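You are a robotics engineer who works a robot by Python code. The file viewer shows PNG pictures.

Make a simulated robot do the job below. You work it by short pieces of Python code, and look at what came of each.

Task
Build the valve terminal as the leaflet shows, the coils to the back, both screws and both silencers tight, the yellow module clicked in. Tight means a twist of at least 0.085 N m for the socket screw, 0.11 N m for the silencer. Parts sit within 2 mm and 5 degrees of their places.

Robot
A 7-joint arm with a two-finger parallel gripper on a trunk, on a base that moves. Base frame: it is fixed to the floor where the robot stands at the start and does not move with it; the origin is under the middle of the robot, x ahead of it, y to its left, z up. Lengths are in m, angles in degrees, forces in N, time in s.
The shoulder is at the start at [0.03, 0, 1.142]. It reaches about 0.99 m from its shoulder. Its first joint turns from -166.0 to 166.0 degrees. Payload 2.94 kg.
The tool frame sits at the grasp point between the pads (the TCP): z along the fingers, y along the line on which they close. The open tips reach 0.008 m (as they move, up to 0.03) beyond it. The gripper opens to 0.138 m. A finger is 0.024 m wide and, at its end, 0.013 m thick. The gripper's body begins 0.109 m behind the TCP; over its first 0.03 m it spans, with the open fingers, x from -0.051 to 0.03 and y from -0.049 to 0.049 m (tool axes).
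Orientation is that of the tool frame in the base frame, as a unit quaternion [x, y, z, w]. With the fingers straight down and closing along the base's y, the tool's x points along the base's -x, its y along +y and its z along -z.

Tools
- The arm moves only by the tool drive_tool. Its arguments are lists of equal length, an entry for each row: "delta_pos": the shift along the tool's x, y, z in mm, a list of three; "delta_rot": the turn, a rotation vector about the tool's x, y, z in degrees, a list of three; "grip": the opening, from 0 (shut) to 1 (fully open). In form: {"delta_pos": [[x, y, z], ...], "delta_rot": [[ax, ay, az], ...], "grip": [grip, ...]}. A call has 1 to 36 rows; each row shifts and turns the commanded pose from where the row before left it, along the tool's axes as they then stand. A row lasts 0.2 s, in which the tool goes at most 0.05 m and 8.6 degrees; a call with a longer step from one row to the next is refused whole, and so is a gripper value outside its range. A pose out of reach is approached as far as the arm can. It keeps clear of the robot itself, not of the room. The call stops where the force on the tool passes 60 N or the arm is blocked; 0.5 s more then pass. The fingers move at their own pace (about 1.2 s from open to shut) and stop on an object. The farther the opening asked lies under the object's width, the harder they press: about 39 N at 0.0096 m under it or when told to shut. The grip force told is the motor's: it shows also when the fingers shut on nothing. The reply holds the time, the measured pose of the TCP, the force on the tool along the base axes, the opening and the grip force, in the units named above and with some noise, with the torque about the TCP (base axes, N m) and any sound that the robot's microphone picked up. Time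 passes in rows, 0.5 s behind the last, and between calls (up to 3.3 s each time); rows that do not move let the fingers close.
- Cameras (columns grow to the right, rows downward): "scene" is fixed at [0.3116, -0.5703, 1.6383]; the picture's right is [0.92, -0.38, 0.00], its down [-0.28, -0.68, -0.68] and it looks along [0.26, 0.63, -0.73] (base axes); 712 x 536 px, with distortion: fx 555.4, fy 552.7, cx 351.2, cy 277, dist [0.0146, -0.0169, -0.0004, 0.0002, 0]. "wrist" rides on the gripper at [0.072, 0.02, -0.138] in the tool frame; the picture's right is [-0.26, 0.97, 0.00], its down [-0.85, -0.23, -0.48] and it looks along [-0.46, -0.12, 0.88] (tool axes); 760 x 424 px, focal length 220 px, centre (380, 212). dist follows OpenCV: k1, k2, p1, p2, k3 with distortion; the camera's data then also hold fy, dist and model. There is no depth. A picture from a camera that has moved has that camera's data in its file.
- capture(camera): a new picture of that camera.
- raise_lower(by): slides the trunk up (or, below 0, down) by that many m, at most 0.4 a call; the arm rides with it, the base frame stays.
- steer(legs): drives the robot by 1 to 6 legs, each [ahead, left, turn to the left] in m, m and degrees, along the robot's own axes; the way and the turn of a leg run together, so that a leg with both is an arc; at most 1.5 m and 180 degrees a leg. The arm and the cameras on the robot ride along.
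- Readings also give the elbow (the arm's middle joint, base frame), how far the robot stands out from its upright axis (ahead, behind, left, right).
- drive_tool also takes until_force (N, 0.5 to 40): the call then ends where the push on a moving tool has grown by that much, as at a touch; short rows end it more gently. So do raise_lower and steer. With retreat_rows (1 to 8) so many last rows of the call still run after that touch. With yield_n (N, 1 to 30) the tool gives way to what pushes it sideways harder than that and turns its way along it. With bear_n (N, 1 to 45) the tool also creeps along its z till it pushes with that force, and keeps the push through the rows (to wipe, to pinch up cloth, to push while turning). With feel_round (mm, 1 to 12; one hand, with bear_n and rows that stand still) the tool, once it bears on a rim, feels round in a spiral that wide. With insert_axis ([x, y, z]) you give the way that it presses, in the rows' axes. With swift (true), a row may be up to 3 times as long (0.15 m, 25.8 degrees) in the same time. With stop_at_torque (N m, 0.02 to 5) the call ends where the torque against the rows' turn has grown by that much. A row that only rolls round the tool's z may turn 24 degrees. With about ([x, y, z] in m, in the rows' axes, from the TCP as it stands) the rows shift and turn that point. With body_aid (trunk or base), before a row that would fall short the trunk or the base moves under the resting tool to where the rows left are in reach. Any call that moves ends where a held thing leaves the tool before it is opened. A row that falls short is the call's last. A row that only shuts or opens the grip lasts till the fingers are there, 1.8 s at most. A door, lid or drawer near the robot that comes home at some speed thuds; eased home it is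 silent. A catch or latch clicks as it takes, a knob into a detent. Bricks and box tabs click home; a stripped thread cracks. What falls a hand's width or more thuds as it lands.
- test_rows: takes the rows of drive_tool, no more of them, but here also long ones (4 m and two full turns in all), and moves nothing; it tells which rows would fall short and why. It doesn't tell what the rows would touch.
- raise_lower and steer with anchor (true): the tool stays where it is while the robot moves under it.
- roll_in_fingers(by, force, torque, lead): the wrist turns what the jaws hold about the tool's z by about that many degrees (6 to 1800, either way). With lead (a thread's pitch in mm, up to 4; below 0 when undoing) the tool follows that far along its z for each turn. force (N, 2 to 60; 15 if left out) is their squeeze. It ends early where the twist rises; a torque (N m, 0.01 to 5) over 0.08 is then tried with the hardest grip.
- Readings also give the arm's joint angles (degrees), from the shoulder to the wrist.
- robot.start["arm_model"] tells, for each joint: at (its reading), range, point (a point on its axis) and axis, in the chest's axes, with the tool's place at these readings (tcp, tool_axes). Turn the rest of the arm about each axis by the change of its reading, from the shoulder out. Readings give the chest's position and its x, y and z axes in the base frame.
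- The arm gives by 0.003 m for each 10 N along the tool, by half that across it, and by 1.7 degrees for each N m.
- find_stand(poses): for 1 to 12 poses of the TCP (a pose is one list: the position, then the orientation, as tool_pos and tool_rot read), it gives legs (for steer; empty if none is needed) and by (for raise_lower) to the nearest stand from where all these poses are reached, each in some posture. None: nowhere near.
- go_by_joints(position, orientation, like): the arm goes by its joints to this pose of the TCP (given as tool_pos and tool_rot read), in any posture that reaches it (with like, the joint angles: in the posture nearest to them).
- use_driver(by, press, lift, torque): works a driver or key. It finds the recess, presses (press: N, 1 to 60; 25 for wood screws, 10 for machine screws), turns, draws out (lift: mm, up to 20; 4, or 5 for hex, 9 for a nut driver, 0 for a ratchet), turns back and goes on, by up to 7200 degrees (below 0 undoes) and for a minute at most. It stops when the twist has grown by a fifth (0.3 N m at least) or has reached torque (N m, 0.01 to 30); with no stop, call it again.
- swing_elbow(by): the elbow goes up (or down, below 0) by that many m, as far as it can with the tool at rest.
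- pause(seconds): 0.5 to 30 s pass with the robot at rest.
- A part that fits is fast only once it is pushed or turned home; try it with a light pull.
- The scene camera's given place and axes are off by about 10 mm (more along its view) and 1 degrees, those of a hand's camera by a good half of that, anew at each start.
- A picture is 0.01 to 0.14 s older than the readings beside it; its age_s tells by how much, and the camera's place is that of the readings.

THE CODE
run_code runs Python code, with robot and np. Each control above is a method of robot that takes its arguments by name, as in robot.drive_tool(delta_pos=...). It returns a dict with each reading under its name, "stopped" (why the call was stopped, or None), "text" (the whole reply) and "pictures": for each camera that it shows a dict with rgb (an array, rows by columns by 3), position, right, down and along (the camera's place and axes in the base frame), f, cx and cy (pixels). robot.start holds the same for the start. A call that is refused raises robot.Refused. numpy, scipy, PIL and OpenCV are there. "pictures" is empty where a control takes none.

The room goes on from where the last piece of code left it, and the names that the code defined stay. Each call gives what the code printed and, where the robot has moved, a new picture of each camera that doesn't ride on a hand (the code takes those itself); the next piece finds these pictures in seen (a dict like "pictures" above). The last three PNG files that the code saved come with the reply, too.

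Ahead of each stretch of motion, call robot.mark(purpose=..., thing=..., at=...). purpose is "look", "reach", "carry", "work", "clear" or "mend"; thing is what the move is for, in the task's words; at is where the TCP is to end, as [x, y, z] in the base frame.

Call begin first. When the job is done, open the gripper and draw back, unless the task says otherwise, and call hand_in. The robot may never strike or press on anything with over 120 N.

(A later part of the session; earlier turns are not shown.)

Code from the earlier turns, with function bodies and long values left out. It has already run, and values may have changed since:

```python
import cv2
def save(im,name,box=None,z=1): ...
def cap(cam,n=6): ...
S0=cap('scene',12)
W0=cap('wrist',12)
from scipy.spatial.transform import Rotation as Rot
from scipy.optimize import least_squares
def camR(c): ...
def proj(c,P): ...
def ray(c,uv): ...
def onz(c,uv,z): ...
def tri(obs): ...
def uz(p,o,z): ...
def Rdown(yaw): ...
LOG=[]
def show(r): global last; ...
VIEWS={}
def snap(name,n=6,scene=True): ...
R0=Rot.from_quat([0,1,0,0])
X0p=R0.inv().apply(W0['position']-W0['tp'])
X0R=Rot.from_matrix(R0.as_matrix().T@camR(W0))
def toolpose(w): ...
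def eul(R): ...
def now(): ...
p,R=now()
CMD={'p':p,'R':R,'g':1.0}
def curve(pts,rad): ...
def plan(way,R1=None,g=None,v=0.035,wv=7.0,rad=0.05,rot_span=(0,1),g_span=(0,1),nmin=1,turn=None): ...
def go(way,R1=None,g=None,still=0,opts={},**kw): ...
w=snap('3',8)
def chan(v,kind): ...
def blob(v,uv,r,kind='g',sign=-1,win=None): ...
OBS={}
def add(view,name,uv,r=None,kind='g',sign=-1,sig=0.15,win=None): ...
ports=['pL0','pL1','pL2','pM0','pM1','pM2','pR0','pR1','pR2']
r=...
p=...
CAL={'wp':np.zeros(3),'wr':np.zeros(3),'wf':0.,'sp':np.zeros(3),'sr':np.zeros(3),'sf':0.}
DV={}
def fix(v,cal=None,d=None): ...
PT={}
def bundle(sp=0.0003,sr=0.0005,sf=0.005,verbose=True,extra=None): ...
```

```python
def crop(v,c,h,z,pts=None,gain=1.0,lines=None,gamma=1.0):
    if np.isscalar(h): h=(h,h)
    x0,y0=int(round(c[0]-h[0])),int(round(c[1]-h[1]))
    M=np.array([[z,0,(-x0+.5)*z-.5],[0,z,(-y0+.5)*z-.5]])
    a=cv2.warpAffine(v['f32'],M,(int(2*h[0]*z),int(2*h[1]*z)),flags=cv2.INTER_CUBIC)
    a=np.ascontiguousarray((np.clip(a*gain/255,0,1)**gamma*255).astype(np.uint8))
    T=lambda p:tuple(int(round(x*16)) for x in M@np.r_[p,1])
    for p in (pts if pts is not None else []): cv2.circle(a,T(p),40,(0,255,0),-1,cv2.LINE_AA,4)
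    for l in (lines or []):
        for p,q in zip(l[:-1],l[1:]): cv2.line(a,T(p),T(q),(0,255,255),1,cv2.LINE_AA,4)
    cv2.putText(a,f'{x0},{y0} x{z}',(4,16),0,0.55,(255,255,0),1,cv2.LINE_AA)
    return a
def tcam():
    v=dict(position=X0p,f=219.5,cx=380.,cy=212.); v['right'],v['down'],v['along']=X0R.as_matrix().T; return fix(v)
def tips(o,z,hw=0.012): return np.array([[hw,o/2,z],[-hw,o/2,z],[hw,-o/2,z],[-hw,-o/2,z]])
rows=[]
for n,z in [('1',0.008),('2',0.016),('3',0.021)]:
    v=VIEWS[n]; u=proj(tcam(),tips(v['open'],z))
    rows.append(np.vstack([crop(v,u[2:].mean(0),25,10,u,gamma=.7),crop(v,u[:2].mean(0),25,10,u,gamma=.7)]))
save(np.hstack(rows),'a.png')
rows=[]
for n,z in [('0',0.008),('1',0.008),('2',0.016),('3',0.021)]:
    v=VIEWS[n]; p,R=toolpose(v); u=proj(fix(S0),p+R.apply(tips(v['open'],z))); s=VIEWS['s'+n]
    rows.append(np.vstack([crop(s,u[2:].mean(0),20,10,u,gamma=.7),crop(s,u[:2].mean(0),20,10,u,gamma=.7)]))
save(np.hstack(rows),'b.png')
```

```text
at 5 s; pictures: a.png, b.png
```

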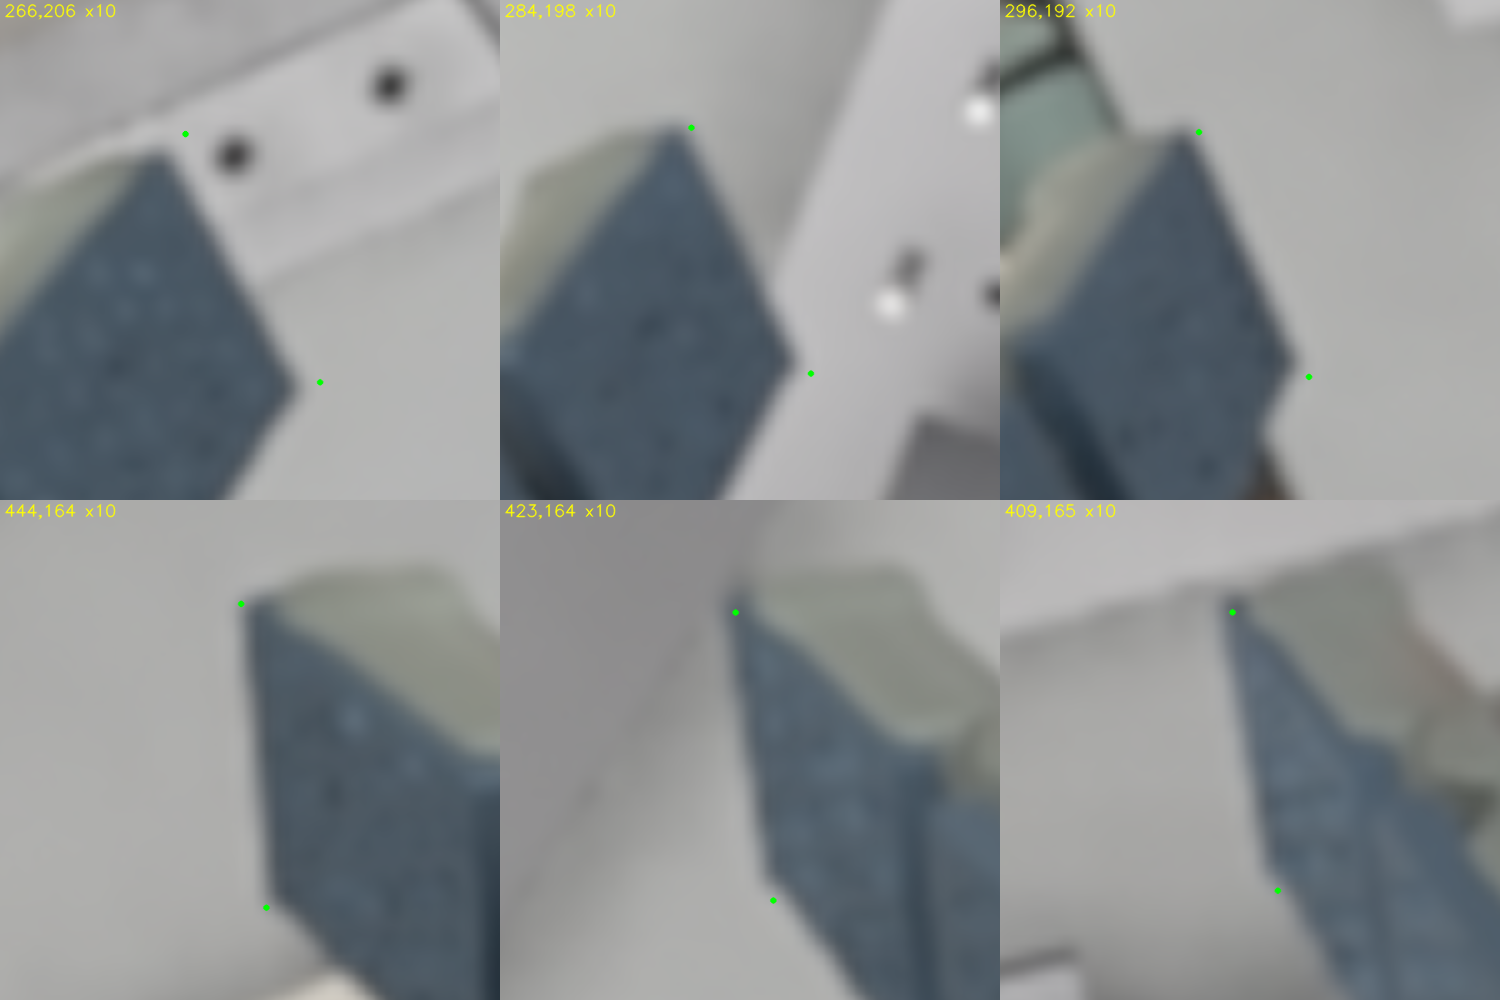

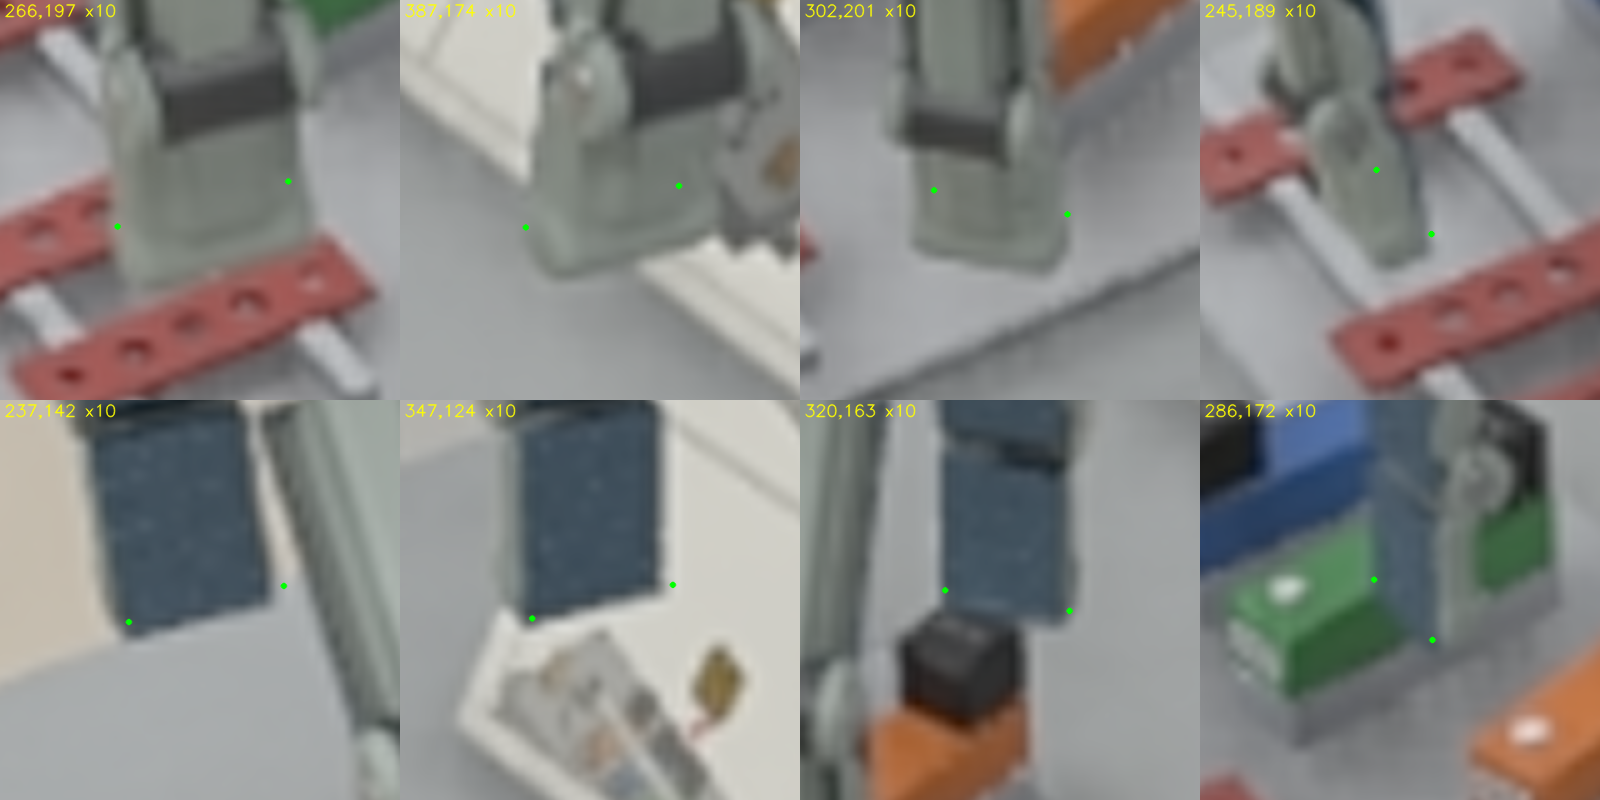

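```python
FW={'1':[uz((242,102),(444,164),10),uz((271,402),(444,164),10),uz((165,147),(266,206),10),uz((300,390),(266,206),10)],
    '2':[uz((227,97),(423,164),10),uz((267,384),(423,164),10),uz((182,122),(284,198),10),uz((298,362),(284,198),10)],
    '3':[uz((222,96),(409,165),10),uz((268,374),(409,165),10),uz((192,127),(296,192),10),uz((299,362),(296,192),10)]}
FS={'0':{0:uz((125,241),(237,142),10),1:uz((275,201),(237,142),10)},'1':{0:uz((126,228),(347,124),10),1:uz((264,193),(347,124),10)},'2':{0:uz((142,205),(320,163),10),1:uz((262,228),(320,163),10)},'3':{1:uz((238,250),(286,172),10)}}
TC0=dict(position=X0p,f=219.5,cx=380.,cy=212.); TC0['right'],TC0['down'],TC0['along']=X0R.as_matrix().T
EX={'hw':0.0115,'do':0.0,'z1':0.008,'z2':0.016,'z3':0.021}
def extra(cal,dv,P,e):
    r=[[(e['z1']-0.008)/0.0005,e['do']/0.0007]]; tc=fix(TC0,cal); sc=fix(S0,cal)
    for n,u in FW.items(): r.append(((proj(tc,tips(VIEWS[n]['open']+e['do'],e['z'+n],e['hw']))-np.array(u))/0.35).ravel())
    for n,d in FS.items():
        p,R=toolpose(VIEWS[n]); T=p+dv[n][:3]+R.apply(tips(VIEWS[n]['open']+e['do'],e['z'+('1' if n=='0' else n)],e['hw'])); u=proj(sc,T)
        for i,x in d.items(): r.append((u[i]-x)/0.5)
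    return np.concatenate(r)
def bundle(sp=0.0005,sr=0.0015,sf=0.004,verbose=True):
    names=sorted({n for v,n in OBS}); names=[n for n in names if sum(k[1]==n for k in OBS)>=2]
    views=sorted({v for v,n in OBS}); wv=[v for v in views if not v.startswith('s')]
    P0=np.array([tri([(fix(VIEWS[v]),OBS[v,n][0]) for v in views if (v,n) in OBS])[0] for n in names])
    idx={v:[i for i,n in enumerate(names) if (v,n) in OBS] for v in views}
    U={v:np.array([OBS[v,names[i]][0] for i in idx[v]]) for v in views}; SG={v:np.array([OBS[v,names[i]][1] for i in idx[v]]) for v in views}
    flat=[names.index(n) for n in ports+['sL','sR']]; ne=len(EX)
    def un(x): return dict(wp=x[0:3],wr=x[3:6],wf=x[6],sp=x[7:10],sr=x[10:13],sf=x[13]),{v:x[14+6*i:20+6*i] for i,v in enumerate(wv)},x[14+6*len(wv):-ne].reshape(-1,3),dict(zip(EX,x[-ne:]))
    def res(x):
        cal,dv,P,e=un(x); r=[cal['wp']/0.006,cal['wr']/0.012,[cal['wf']/sf],cal['sp']/0.012,cal['sr']/0.02,[cal['sf']/sf]]
        for v in wv: r+= [dv[v][:3]/sp,dv[v][3:]/sr]
        for v in views:
            if idx[v]: r.append(((proj(fix(VIEWS[v],cal,dv.get(v)),P[idx[v]])-U[v])/SG[v][:,None]).ravel())
        r.append((P[flat,2]-P[flat,2].mean())/0.0001)
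        r.append(extra(cal,dv,dict(zip(names,P)),e))
        return np.concatenate(r)
    x0=np.r_[np.zeros(14+6*len(wv)),P0.ravel(),list(EX.values())]
    s=least_squares(res,x0,x_scale=0.001,max_nfev=15); s=least_squares(res,s.x,x_scale=0.001,loss='soft_l1',f_scale=2,max_nfev=15)
    cal,dv,P,e=un(s.x); sd=np.sqrt(np.diag(np.linalg.inv(s.jac.T@s.jac))); cs,_,Ps,es=un(sd)
    CAL.update(cal); DV.update(dv); PT.update(zip(names,P)); EX.update(e)
    print('cost',s.cost,len(s.fun)-len(x0))
    for k in cal: print(k,np.round(cal[k]*1000,2),'+-',np.round(cs[k]*1000,2))
    for k in e: print(k,np.round(e[k]*1000,2),'+-',np.round(es[k]*1000,2))
    for v in views:
        if idx[v]:
            e=proj(fix(VIEWS[v],cal,dv.get(v)),P[idx[v]])-U[v]; print(v,'rms',np.sqrt((e**2).mean()).round(3),np.round(dv.get(v,np.zeros(1))*1000,2),[(names[i],x.round(2)) for i,x,sg in zip(idx[v],e,SG[v]) if abs(x).max()>2.5*sg])
    if verbose:
        for n,p,q in zip(names,P,Ps): print(n,(p*1000).round(1),(q*1000).round(2))
for k in [k for k in OBS if k[0]=='s1' and k[1][0]=='g']: del OBS[k]
bundle()
```

```text
cost 22.260910164496828 172
wp [1.01 4.57 1.68] +- [0.53 0.38 0.94]
wr [-0.81  9.27  0.39] +- [1.8  1.66 1.54]
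wf -1.16 +- 2.63
sp [ 1.55 -0.08  5.84] +- [2.19 3.5  3.24]
sr [  2.85   6.09 -10.23] +- [2.1  2.11 2.01]
sf -1.76 +- 3.84
hw 11.8 +- 0.1
do 0.95 +- 0.5
z1 8.0 +- 0.5
z2 18.57 +- 0.61
z3 24.03 +- 0.64
0 rms 0.072 [ 0.01  0.45 -0.42  0.39 -0.01 -0.58] []
1 rms 0.058 [-0.06 -0.15  0.25  0.07 -0.22 -2.93] []
2 rms 0.042 [-0.23 -0.29  0.16 -0.06  0.66  5.12] []
3 rms 0.047 [ 0.28  0.02 -0.02 -0.42  0.2   1.16] []
s0 rms 0.053 [0.] []
s1 rms 0.089 [0.] []
bB [634.9 470.4 862.4] [0.97 1.99 2.1 ]
bG [580.9 403.3 864.1] [0.59 0.79 1.2 ]
bO [613.8 334.2 864.2] [0.55 0.63 1.07]
gA0 [497.  309.4 837.4] [0.59 0.63 1.22]
gA1 [512.7 312.2 837.4] [0.54 0.61 1.13]
gA2 [526.6 314.6 837.6] [0.53 0.61 1.13]
gA3 [540.3 317.1 837.6] [0.52 0.61 1.13]
gA4 [556.1 319.9 837.9] [0.53 0.61 1.15]
gB1 [505.5 356.6 837.7] [0.6  0.69 1.56]
gB2 [519.3 359.1 837.4] [0.57 0.69 1.25]
gB3 [533.2 361.6 837.7] [0.56 0.69 1.25]
gB4 [548.9 364.3 837.9] [0.56 0.7  1.31]
gC1 [491.4 432.7 837.6] [0.69 0.95 1.8 ]
gC2 [505.3 435.  838.1] [0.66 0.98 1.87]
gC3 [519.1 437.5 838. ] [0.63 1.   1.93]
hL [577.6 135.8 885.7] [0.48 0.43 0.88]
hR [605.7 -21.6 885.5] [0.63 0.61 0.96]
pL0 [576.9  95.1 848.9] [0.55 0.48 0.95]
pL1 [590.8  97.5 848.9] [0.55 0.48 0.95]
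pL2 [604.6 100.1 848.9] [0.56 0.49 0.96]
pM0 [583.9  55.7 848.9] [0.58 0.52 0.95]
pM1 [597.7  58.3 848.9] [0.58 0.52 0.95]
pM2 [611.5  60.6 848.9] [0.59 0.52 0.96]
pR0 [591.   16.3 848.9] [0.62 0.58 0.96]
pR1 [604.8  18.8 848.9] [0.63 0.59 0.96]
pR2 [618.6  21.3 848.9] [0.63 0.58 0.96]
sL [574.7 186.2 848.9] [0.49 0.46 0.95]
sR [620.4 -69.6 848.9] [0.74 0.75 0.96]
sc1 [ 741.  -175.2  841.9] [1.04 1.09 1.27]
sc2 [ 748.8 -219.4  841.9] [1.11 1.19 1.31]
at 5 s; pictures: none, as the robot has not moved
```

```python
def tipz(o): return 0.030-0.070+np.sqrt(0.070**2-(o/2-0.0182)**2)
def C(n): return fix(VIEWS[n],None,DV.get(n))
YAW=np.degrees(np.arctan2(*(PT['sR']-PT['sL'])[[0,1]]*[1,-1])); print(YAW)
def Rz(a): return Rot.from_euler('z',a,degrees=True)
def ortho(c,o,half,ppm=5,yaw=None,ex=None,ey=None,grid=10,gamma=0.8,raw=False):
    # picture right = ex (default: bench -y), picture up = ey (default bench +x); half in mm
    yaw=YAW if yaw is None else yaw
    if ex is None: ex=Rz(yaw).apply([0,-1,0]); ey=Rz(yaw).apply([1,0,0])
    if np.isscalar(half): half=(half,half)
    a=np.arange(-half[0]*ppm,half[0]*ppm+1)/ppm; b=-np.arange(-half[1]*ppm,half[1]*ppm+1)/ppm
    A,B=np.meshgrid(a,b); P=np.array(o)+(A[...,None]*np.array(ex)+B[...,None]*np.array(ey))/1000
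    u=proj(c,P.reshape(-1,3)).reshape(*A.shape,2).astype(np.float32)
    im=cv2.remap(c['f32'],u[...,0],u[...,1],cv2.INTER_CUBIC)
    if raw: return im,A,B
    im=np.ascontiguousarray((np.clip(im/255,0,1)**gamma*255).astype(np.uint8))
    if grid:
        g=im.copy()
        for i,x in enumerate(a):
            if abs(x/grid-round(x/grid))<1e-6: g[:,i]=(255,255,0) if x==0 else (0,255,255); cv2.putText(im,str(int(x)),(i+2,12),0,0.4,(255,255,0),1,cv2.LINE_AA)
        for i,x in enumerate(b):
            if abs(x/grid-round(x/grid))<1e-6: g[i]=(255,255,0) if x==0 else (0,255,255); cv2.putText(im,str(int(x)),(2,i-2),0,0.4,(255,255,0),1,cv2.LINE_AA)
        im=(0.65*im+0.35*g).astype(np.uint8)
    return im
save(ortho(C('3'),PT['gB2']+Rz(YAW).apply([0.04,0.02,0]),(100,100),6),'a.png')
o=PT['gB2']+Rz(YAW).apply([0.09,0.04,0]); o[2]=0.863
save(np.hstack([ortho(C('3'),o,(90,70),4),ortho(C('1'),o,(90,70),4)]),'b.png')
save(crop(VIEWS['s1'],(305,195),(50,35),14),'c.png')
```

```text
10.134682201025598
at 5 s; pictures: a.png, b.png, c.png
```

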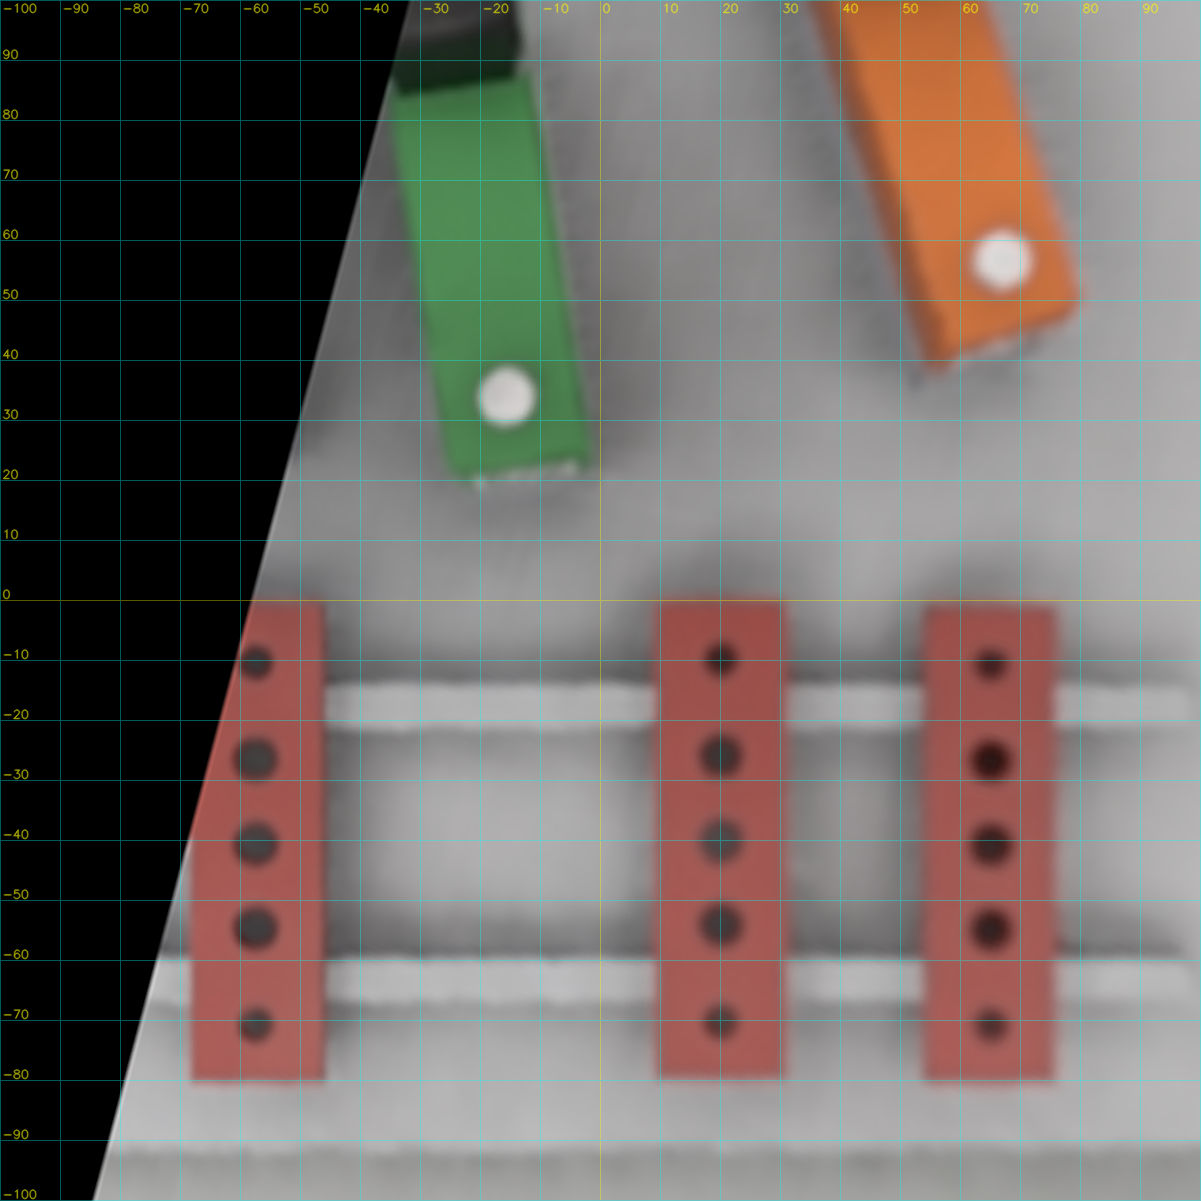

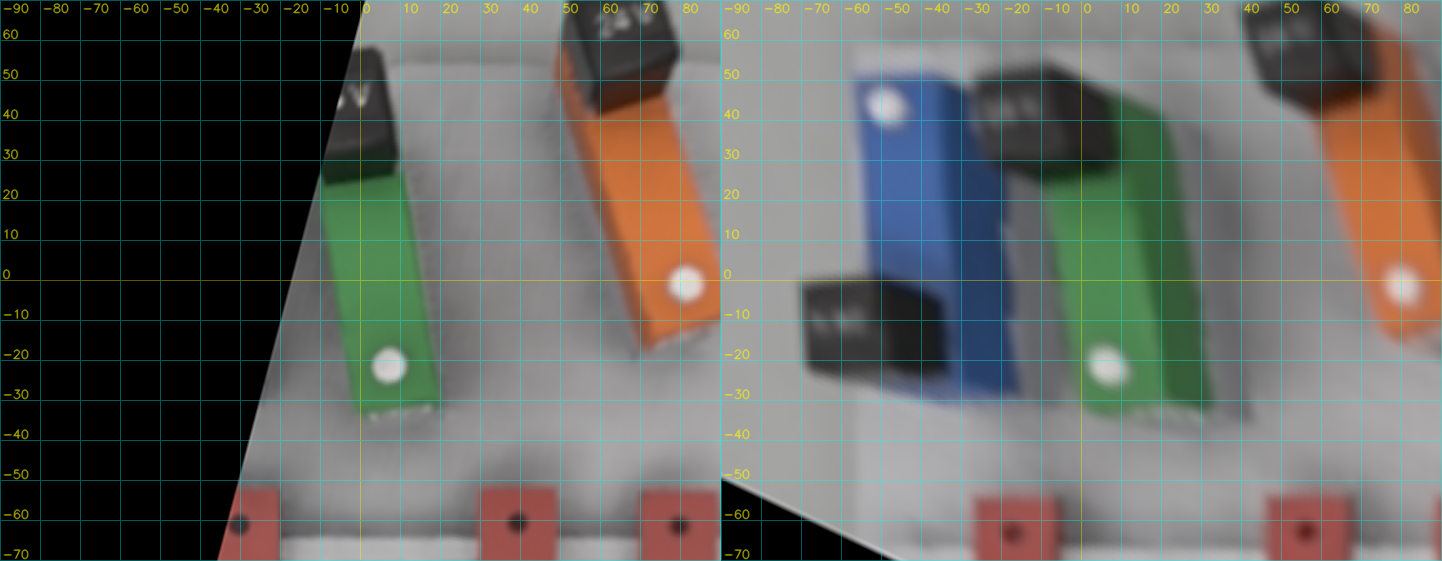

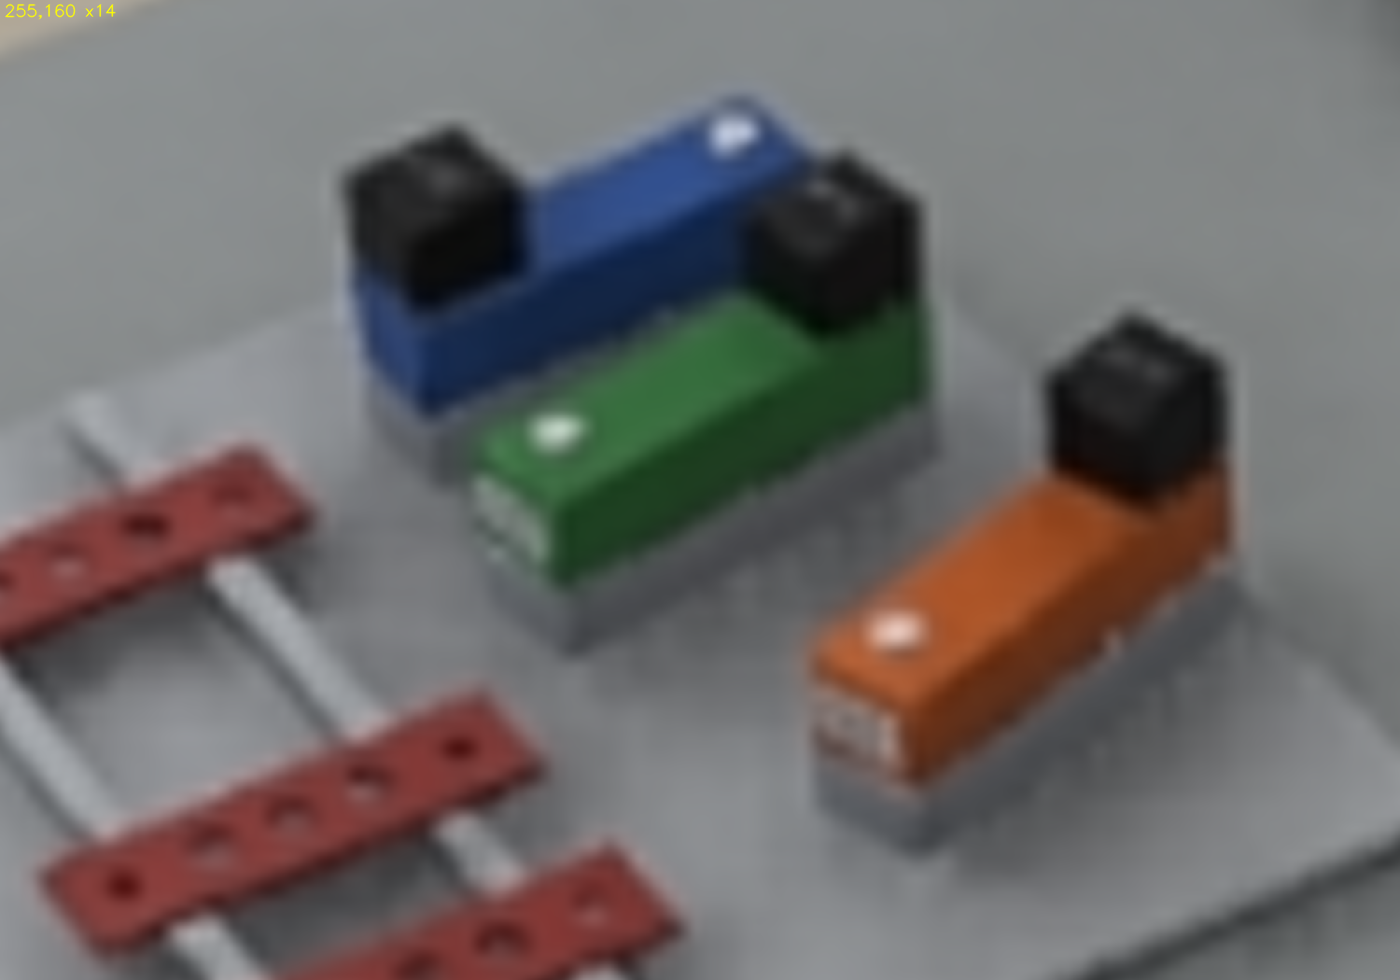

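```python
YT=YAW-90
def G(o): return float(o/0.138)
robot.mark(purpose='reach',thing='first gasket',at=[0.5266,0.3146,0.8605])
go([PT['gA2'][0],PT['gA2'][1],0.880],Rdown(YT),G(0.094),v=0.025); w=snap('4',8)
def auto(view,names,rmm,kind='g',sign=-1,sig=0.2,wf=1.3):
    c=C(view)
    for n in names:
        u=proj(c,PT[n])[0]; r=rmm*1e-3*c['f']/((PT[n]-c['position'])@c['along']); r=max(r,1.6)
        if 8<u[0]<752 and 8<u[1]<416:
            b=blob(c,u,r,kind,sign,r*wf+2)
            if np.linalg.norm(b-u)<3: OBS[view,n]=(b,sig); print(n,(b-u).round(2),((onz(c,b,PT[n][2])-PT[n])*1000).round(2)[:2])
            else: print(n,'lost')
auto('4',['gA0','gA4','gB4'],2.6,'red'); auto('4',['gA1','gA2','gA3','gB1','gB2','gB3'],3.5,'red'); auto('4',['bO','bG'],4,'min',1,0.3)
save(w,'a.png',None,2)
save(ortho(C('4'),PT['gA2'],(60,60),8),'b.png')
save(crop(VIEWS['s4'],(285,215),(50,40),10),'c.png')
```

```text
t 6.8 pos [0.5281, 0.3137, 0.8793] yaw,ty,tx [-80.02  -0.32   0.03] F [0.3, 1.1, -1.2] M [-0.03, -0.01, -0.04] open 0.0939 gf 0.1 stop: None
   > joints allow a turn about the tool's z of: [100.0, -350.0]
  rows 4 cam-tool [0.5279 0.3158 0.8797] [-79.98  -0.31   0.05] err mm [ 1.31  1.16 -0.3 ]
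gA0 [ 0.01 -1.52] [0.26 1.5 ]
gA4 [ 0.04 -1.61] [0.08 1.49]
gB4 [-0.11 -1.75] [-0.01  1.3 ]
gA1 [-0.11 -1.49] [0.09 1.45]
gA2 [-0.05 -1.57] [0.1 1.5]
gA3 [ 0.   -1.58] [0.1  1.48]
gB1 [ 0.07 -1.71] [0.27 1.32]
gB2 [-0.02 -1.61] [0.15 1.23]
gB3 [ 0.02 -1.68] [0.14 1.25]
bO [-0.08 -2.34] [-0.3   1.79]
bG [-0.24 -2.52] [-0.2   1.24]
at 7 s; pictures: scene, a.png, b.png, c.png
```

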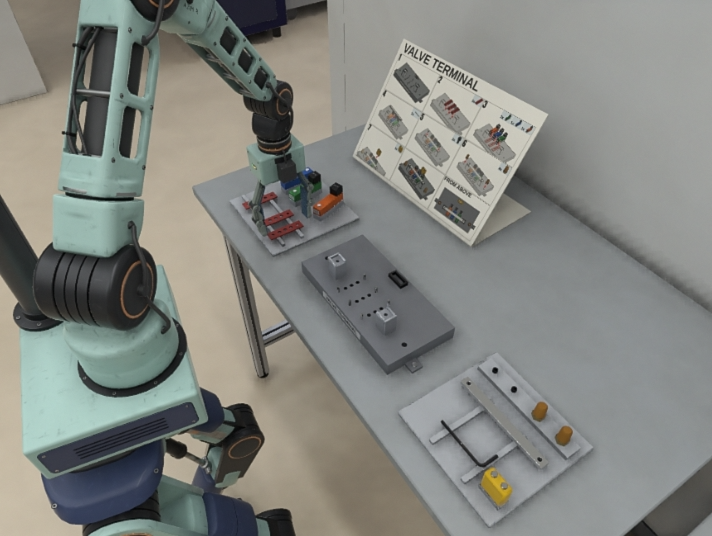

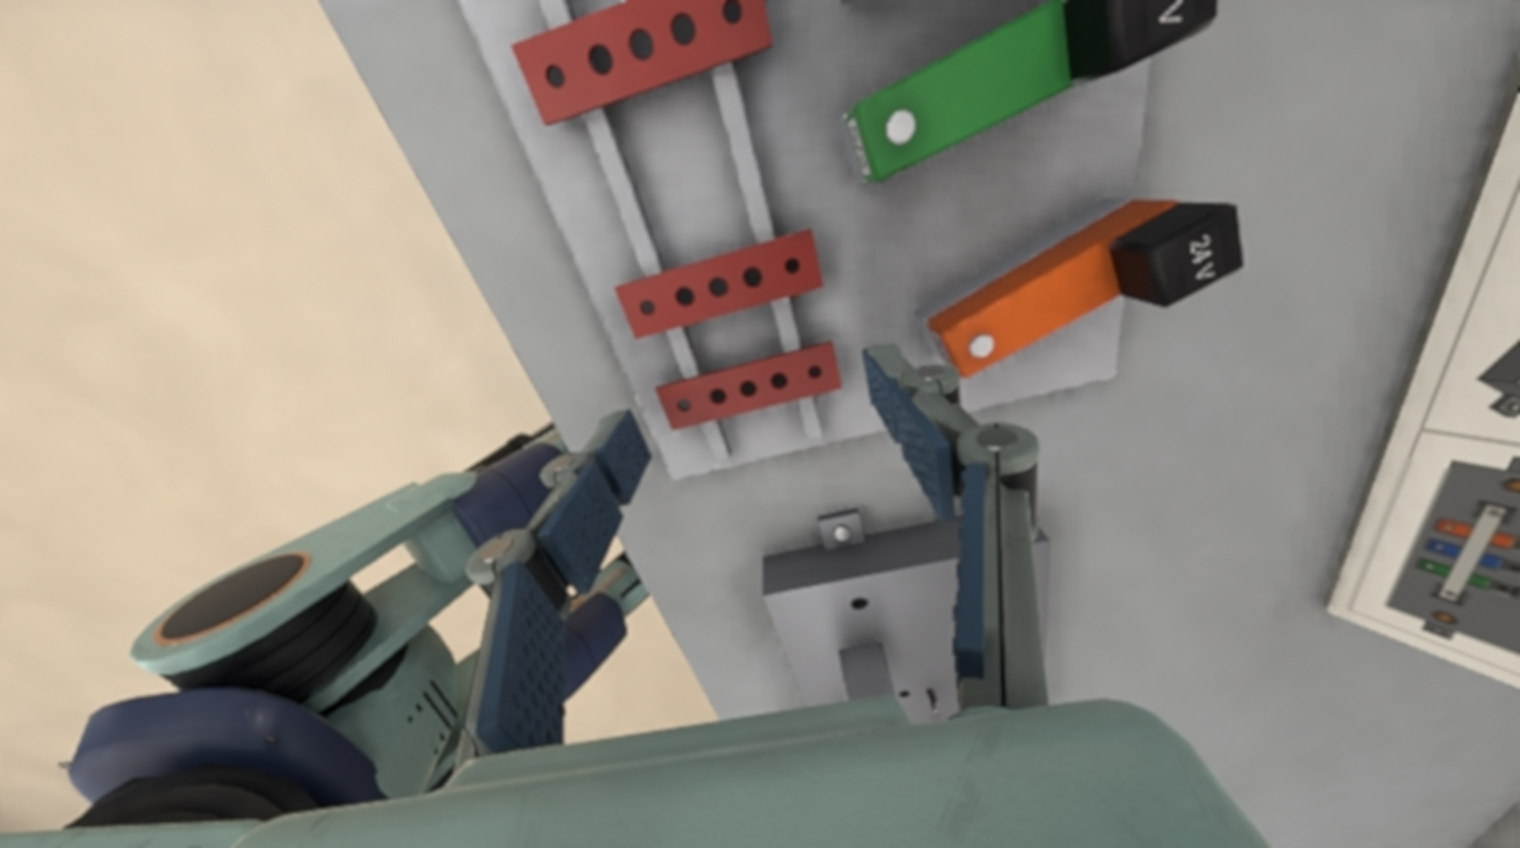

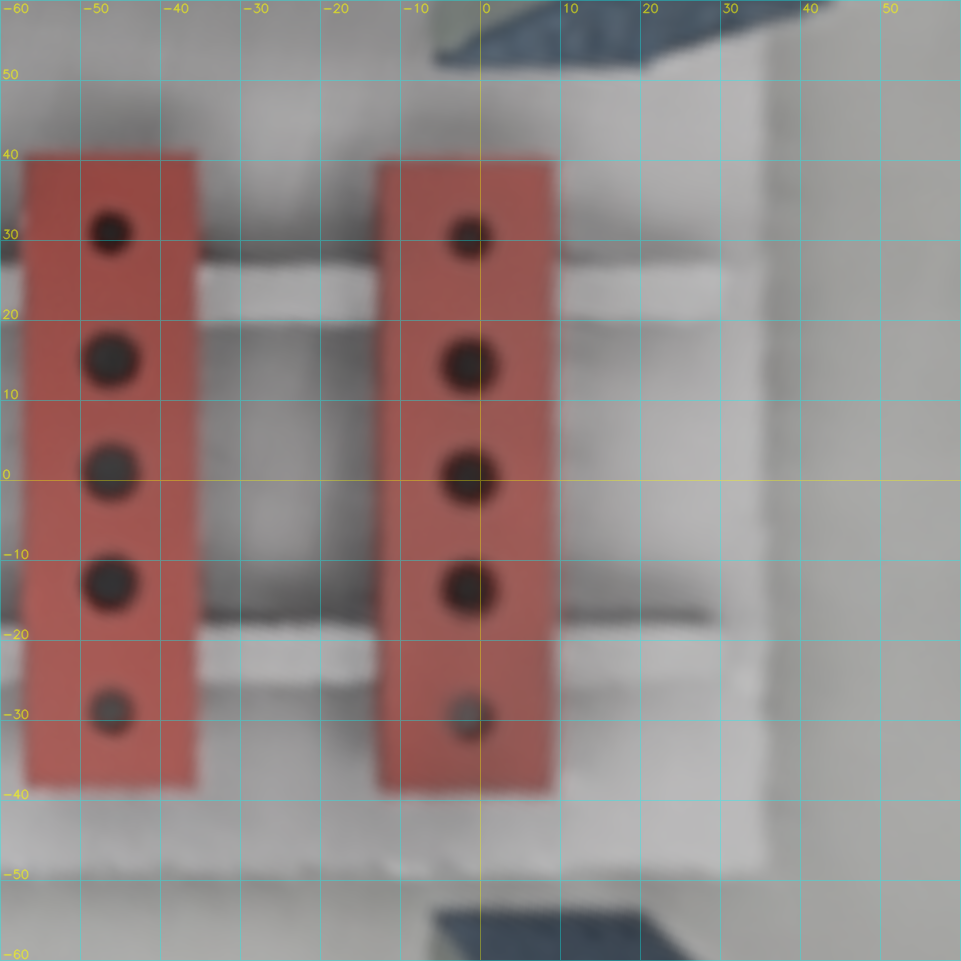

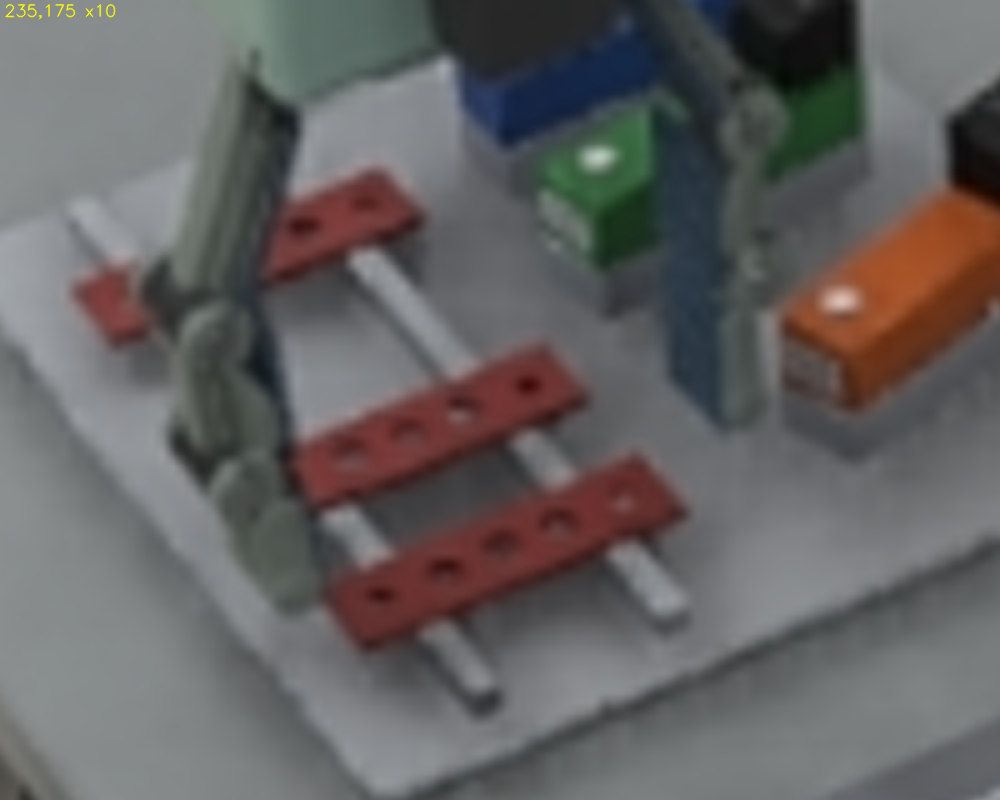

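```python
auto('4',['gC1','gC2','gC3'],3.5,'red'); auto('4',['sL'],3.5)
add('4','gC0',uz((555,75),(0,0),2),5,'red',sig=0.25); add('4','gB0',uz((647,307),(0,0),2),3.5,'red',sig=0.25)
bundle(sp=0.0008)
def TP(n):
    c=C(n); Rt=Rot.from_matrix(camR(c))*(Rot.from_rotvec(CAL['wr'])*X0R).inv()
    return c['position']-Rt.apply(X0p+CAL['wp']),Rt
for n in '01234': print(n,TP(n)[0]*1000,eul(TP(n)[1]),VIEWS[n]['tp']*1000)
# tray height from valve foot
for nm,p in [('orange top corner',(917,697)),('orange foot',(920,860))]:
    print(nm,[ (z,(onz(C('s1'),uz(p,(255,160),14),z)*1000).round(1)[:2]) for z in (0.863,0.831,0.829,0.827)])
```

```text
gC1 [ 0.12 -1.63] [0.29 0.79]
gC2 [ 0.1  -1.65] [0.23 0.78]
gC3 [-0.11 -1.72] [0.07 0.82]
sL [ 0.19 -1.24] [0.17 1.97]
cost 23.5442221460062 204
wp [1.03 4.66 1.69] +- [0.52 0.4  0.94]
wr [-0.58  9.14  0.85] +- [1.88 1.71 1.58]
wf -1.53 +- 2.61
sp [ 0.9  -0.63  6.67] +- [2.4  3.62 3.49]
sr [  2.51   5.84 -10.5 ] +- [2.16 2.21 2.07]
sf -1.77 +- 3.84
hw 11.81 +- 0.1
do 1.01 +- 0.5
z1 8.0 +- 0.5
z2 18.58 +- 0.61
z3 24.06 +- 0.64
0 rms 0.067 [-0.13  0.68 -0.52  0.13 -0.08 -0.46] []
1 rms 0.061 [-0.02 -0.16  0.3   0.1  -0.31 -2.66] []
2 rms 0.043 [-0.26 -0.25  0.09  0.41  0.39  5.48] []
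3 rms 0.054 [ 0.38  0.49 -0.38 -0.73  0.28  1.37] []
4 rms 0.038 [ 0.04 -0.76  0.46  0.33  0.07 -0.83] []
s0 rms 0.051 [0.] []
s1 rms 0.085 [0.] []
bB [635.1 470.8 862. ] [0.97 2.01 2.09]
bG [581.1 403.8 863.5] [0.59 0.79 1.15]
bO [614.1 334.7 863.5] [0.56 0.66 1.04]
gA0 [497.  309.7 836.8] [0.57 0.66 1.14]
gA1 [512.7 312.6 836.9] [0.54 0.64 1.08]
gA2 [526.6 315.  837. ] [0.53 0.64 1.08]
gA3 [540.4 317.5 837.1] [0.52 0.64 1.08]
gA4 [556.2 320.3 837.3] [0.52 0.65 1.08]
gB0 [489.7 354.1 836.4] [0.8  0.78 2.47]
gB1 [505.6 357.  836.9] [0.58 0.71 1.39]
gB2 [519.4 359.5 836.9] [0.55 0.7  1.19]
gB3 [533.3 362.  837.1] [0.55 0.71 1.19]
gB4 [549.  364.8 837.3] [0.54 0.71 1.22]
gC0 [475.6 430.4 836.7] [1.23 1.15 3.52]
gC1 [491.5 433.2 836.9] [0.69 0.92 1.67]
gC2 [505.4 435.5 837.4] [0.66 0.95 1.78]
gC3 [519.2 438.  837.4] [0.62 0.98 1.88]
hL [577.7 135.9 885.2] [0.51 0.51 0.93]
hR [605.8 -21.7 885.1] [0.67 0.75 1.  ]
pL0 [577.   95.2 848.5] [0.58 0.58 1.  ]
pL1 [590.9  97.6 848.5] [0.58 0.58 1.  ]
pL2 [604.7 100.1 848.5] [0.59 0.58 1.01]
pM0 [584.   55.7 848.5] [0.61 0.63 1.  ]
pM1 [597.8  58.3 848.5] [0.61 0.63 1.  ]
pM2 [611.7  60.6 848.5] [0.62 0.63 1.01]
pR0 [591.1  16.3 848.5] [0.65 0.7  1.01]
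pR1 [605.   18.7 848.5] [0.66 0.71 1.01]
pR2 [618.7  21.2 848.5] [0.66 0.7  1.01]
sL [574.8 186.3 848.5] [0.51 0.52 1.  ]
sR [620.6 -69.8 848.4] [0.77 0.9  1.01]
sc1 [ 741.3 -175.6  841.5] [1.08 1.28 1.32]
sc2 [ 749.1 -219.9  841.5] [1.15 1.4  1.35]
0 [ 450.8656   56.9613 1160.9839] [-0.0262 -0.0047  0.0076] [ 451.    56.3 1161.5]
1 [ 622.5798   37.666  1161.1367] [0.0293 0.0425 0.038 ] [ 621.8   36.8 1161.8]
2 [ 578.9177  159.3052 1030.2438] [-38.0806   0.0319  -0.2633] [ 578.5  157.3 1030.8]
3 [530.4215 295.0886 951.3425] [-79.4926  -0.3215  -0.0417] [529.7 293.1 950.8]
4 [527.847  315.074  880.1408] [-80.0268  -0.3044   0.0668] [528.1 313.7 879.3]
orange top corner [(0.863, array([611.1, 318.6])), (0.831, array([623.3, 355. ])), (0.829, array([624. , 357.3])), (0.827, array([624.8, 359.5]))]
orange foot [(0.863, array([597.7, 282.3])), (0.831, array([609.4, 317.2])), (0.829, array([610.1, 319.4])), (0.827, array([610.9, 321.5]))]
at 7 s; pictures: none, as the robot has not moved
```

```python
def loc(view,sp=0.001,sr=(0.0008,0.0008,0.004)):
    ks=[n for v,n in OBS if v==view and n in PT]; P=np.array([PT[n] for n in ks]); U=np.array([OBS[view,n][0] for n in ks]); sg=np.array([OBS[view,n][1] for n in ks])
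    f=lambda d:np.r_[((proj(fix(VIEWS[view],None,d),P)-U)/sg[:,None]).ravel(),d[:3]/sp,d[3:]/np.array(sr)]
    s=least_squares(f,np.zeros(6),x_scale=0.001,loss='soft_l1',f_scale=2); DV[view]=s.x
    p,R=TP(view); print('loc',view,(s.x*1000).round(2),'rms',np.sqrt(np.mean((proj(C(view),P)-U)**2)).round(2),'true',(p*1000).round(2),eul(R).round(2),'true-cmd',((p-CMD['p'])*1000).round(2))
    return p,R
def grip(o,n=1,**k):
    r=robot.drive_tool(delta_pos=[[0,0,0]]*n,delta_rot=[[0,0,0]]*n,grip=[G(o)]*n,**k); CMD['g']=G(o); show(r); return r
p,R=TP('4'); tip=p+R.apply([0,0,0.0267])
d=np.r_[PT['gA2'][:2],0.8333]-tip; print(d)
go(CMD['p']+d,g=G(0.086),v=0.009)
grip(0.0765,2); w=snap('5',6)
def toolview(v,z,half=(30,60),ppm=8,**k):
    c=tcam(); c['f32']=v['f32']; return ortho(c,[0,0,z],half,ppm,ex=[-1,0,0],ey=[0,1,0],**k)
save(toolview(w,0.023),'a.png'); save(crop(VIEWS['s5'],(285,215),(50,40),10),'c.png')
auto('5',['gB0','gB4','gC0'],2.6,'red'); auto('5',['gC1','gC2','gC3','gB1','gB2','gB3'],3.5,'red'); auto('5',['bO','bG'],4,'min',1,0.3); auto('5',['sL'],3.5); loc('5');
```

```text
[-0.0014 -0.0001 -0.0201]
t 7.9 pos [0.5257, 0.3133, 0.8595] yaw,ty,tx [-80.02  -0.32   0.03] F [0.3, 0.0, 0.5] M [0.01, 0.03, 0.0] open 0.0857 gf 0.1 stop: None
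   > joints allow a turn about the tool's z of: [100.0, -350.0]
  rows 3 cam-tool [0.5273 0.3147 0.8603] [-79.86  -0.13  -0.08] err mm [2.11 0.14 0.43]
t 8.6 pos [0.5257, 0.3133, 0.8595] yaw,ty,tx [-80.02  -0.32   0.03] F [0.4, 0.7, -0.2] M [0.03, 0.0, 0.02] open 0.0801 gf 12.0 stop: None
   > mean force: [0.12, 0.34, 0.02]
   > joints allow a turn about the tool's z of: [100.0, -350.0]
gB0 [1.11 0.98] [ 0.66 -0.79]
gB4 [1.22 0.65] [ 0.83 -0.51]
gC0 [1.25 1.34] [ 0.52 -0.65]
gC1 [1.17 1.17] [ 0.52 -0.55]
gC2 [1.21 1.21] [ 0.55 -0.56]
gB1 [1.23 0.83] [ 0.79 -0.67]
gB2 [1.27 0.76] [ 0.84 -0.61]
gB3 [1.15 0.72] [ 0.77 -0.57]
bO [1.6  0.17] [ 1.05 -0.22]
bG [1.64 0.62] [ 0.85 -0.34]
sL [1.43 0.59] [ 1.49 -1.06]
loc 5 [-0.72  0.44 -0.3   0.39  0.03 -3.14] rms 0.08 true [526.34 315.15 859.98] [-80.04  -0.13  -0.07] true-cmd [1.14 0.64 0.12]
at 9 s; pictures: scene, a.png, c.png
```

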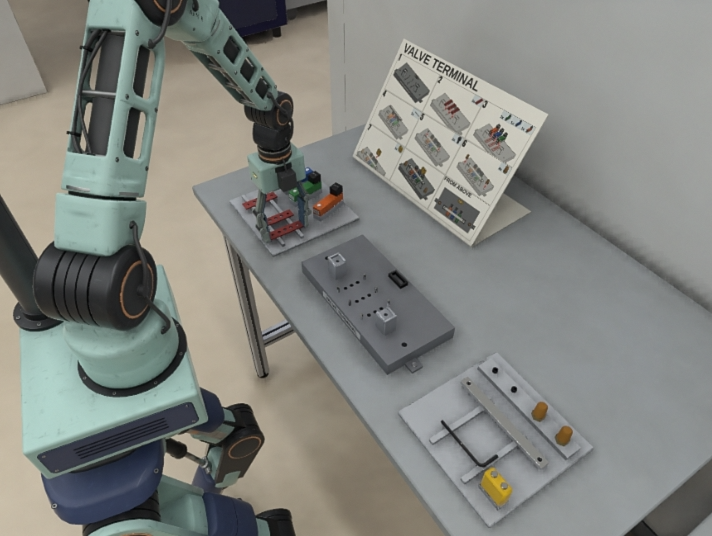

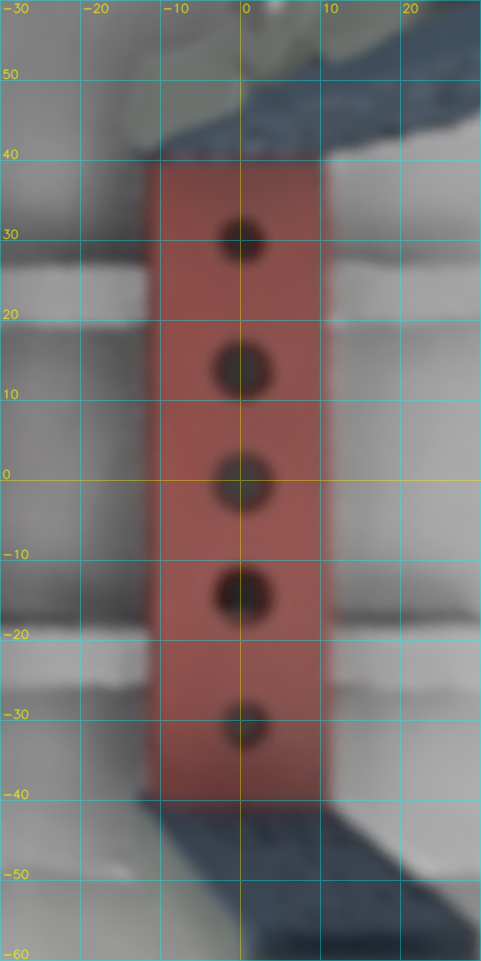

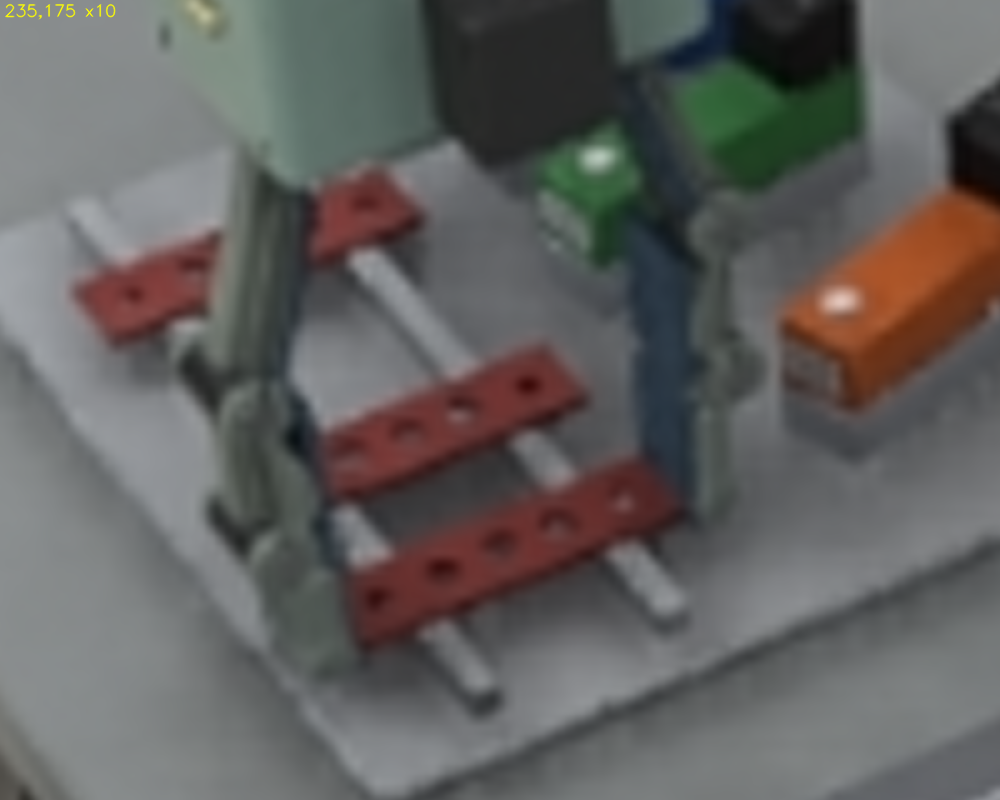

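```python
def at(P,z): return np.array([P[0],P[1],z])
robot.mark(purpose='carry',thing='first gasket',at=list(at(PT['pL1'],0.876)))
tgt=PT['pL1']-np.array([0.0005,0,0])
go([at(CMD['p'],0.94),at(tgt,0.94),at(tgt,0.895)],rad=0.04,still=1); w=snap('6',8)
auto('6',['sL'],3.5); auto('6',['hL'],2.2,wf=1.0)
save(w,'a.png',None,2); save(crop(w,(385,195),(85,65),8),'b.png'); save(crop(VIEWS['s6'],(358,285),(50,40),10),'c.png')
```

```text
t 11.4 pos [0.5911, 0.0969, 0.8965] yaw,ty,tx [-80.02  -0.16   0.01] F [0.1, 0.6, 0.3] M [-0.02, -0.02, -0.02] open 0.0801 gf 11.5 stop: None
   > joints allow a turn about the tool's z of: [130.0, -320.0]
  rows 13 cam-tool [0.5929 0.0956 0.8981] [-79.87  -0.09  -0.15] err mm [ 2.51 -2.    3.09]
sL lost
hL lost
at 11 s; pictures: scene, a.png, b.png, c.png
```

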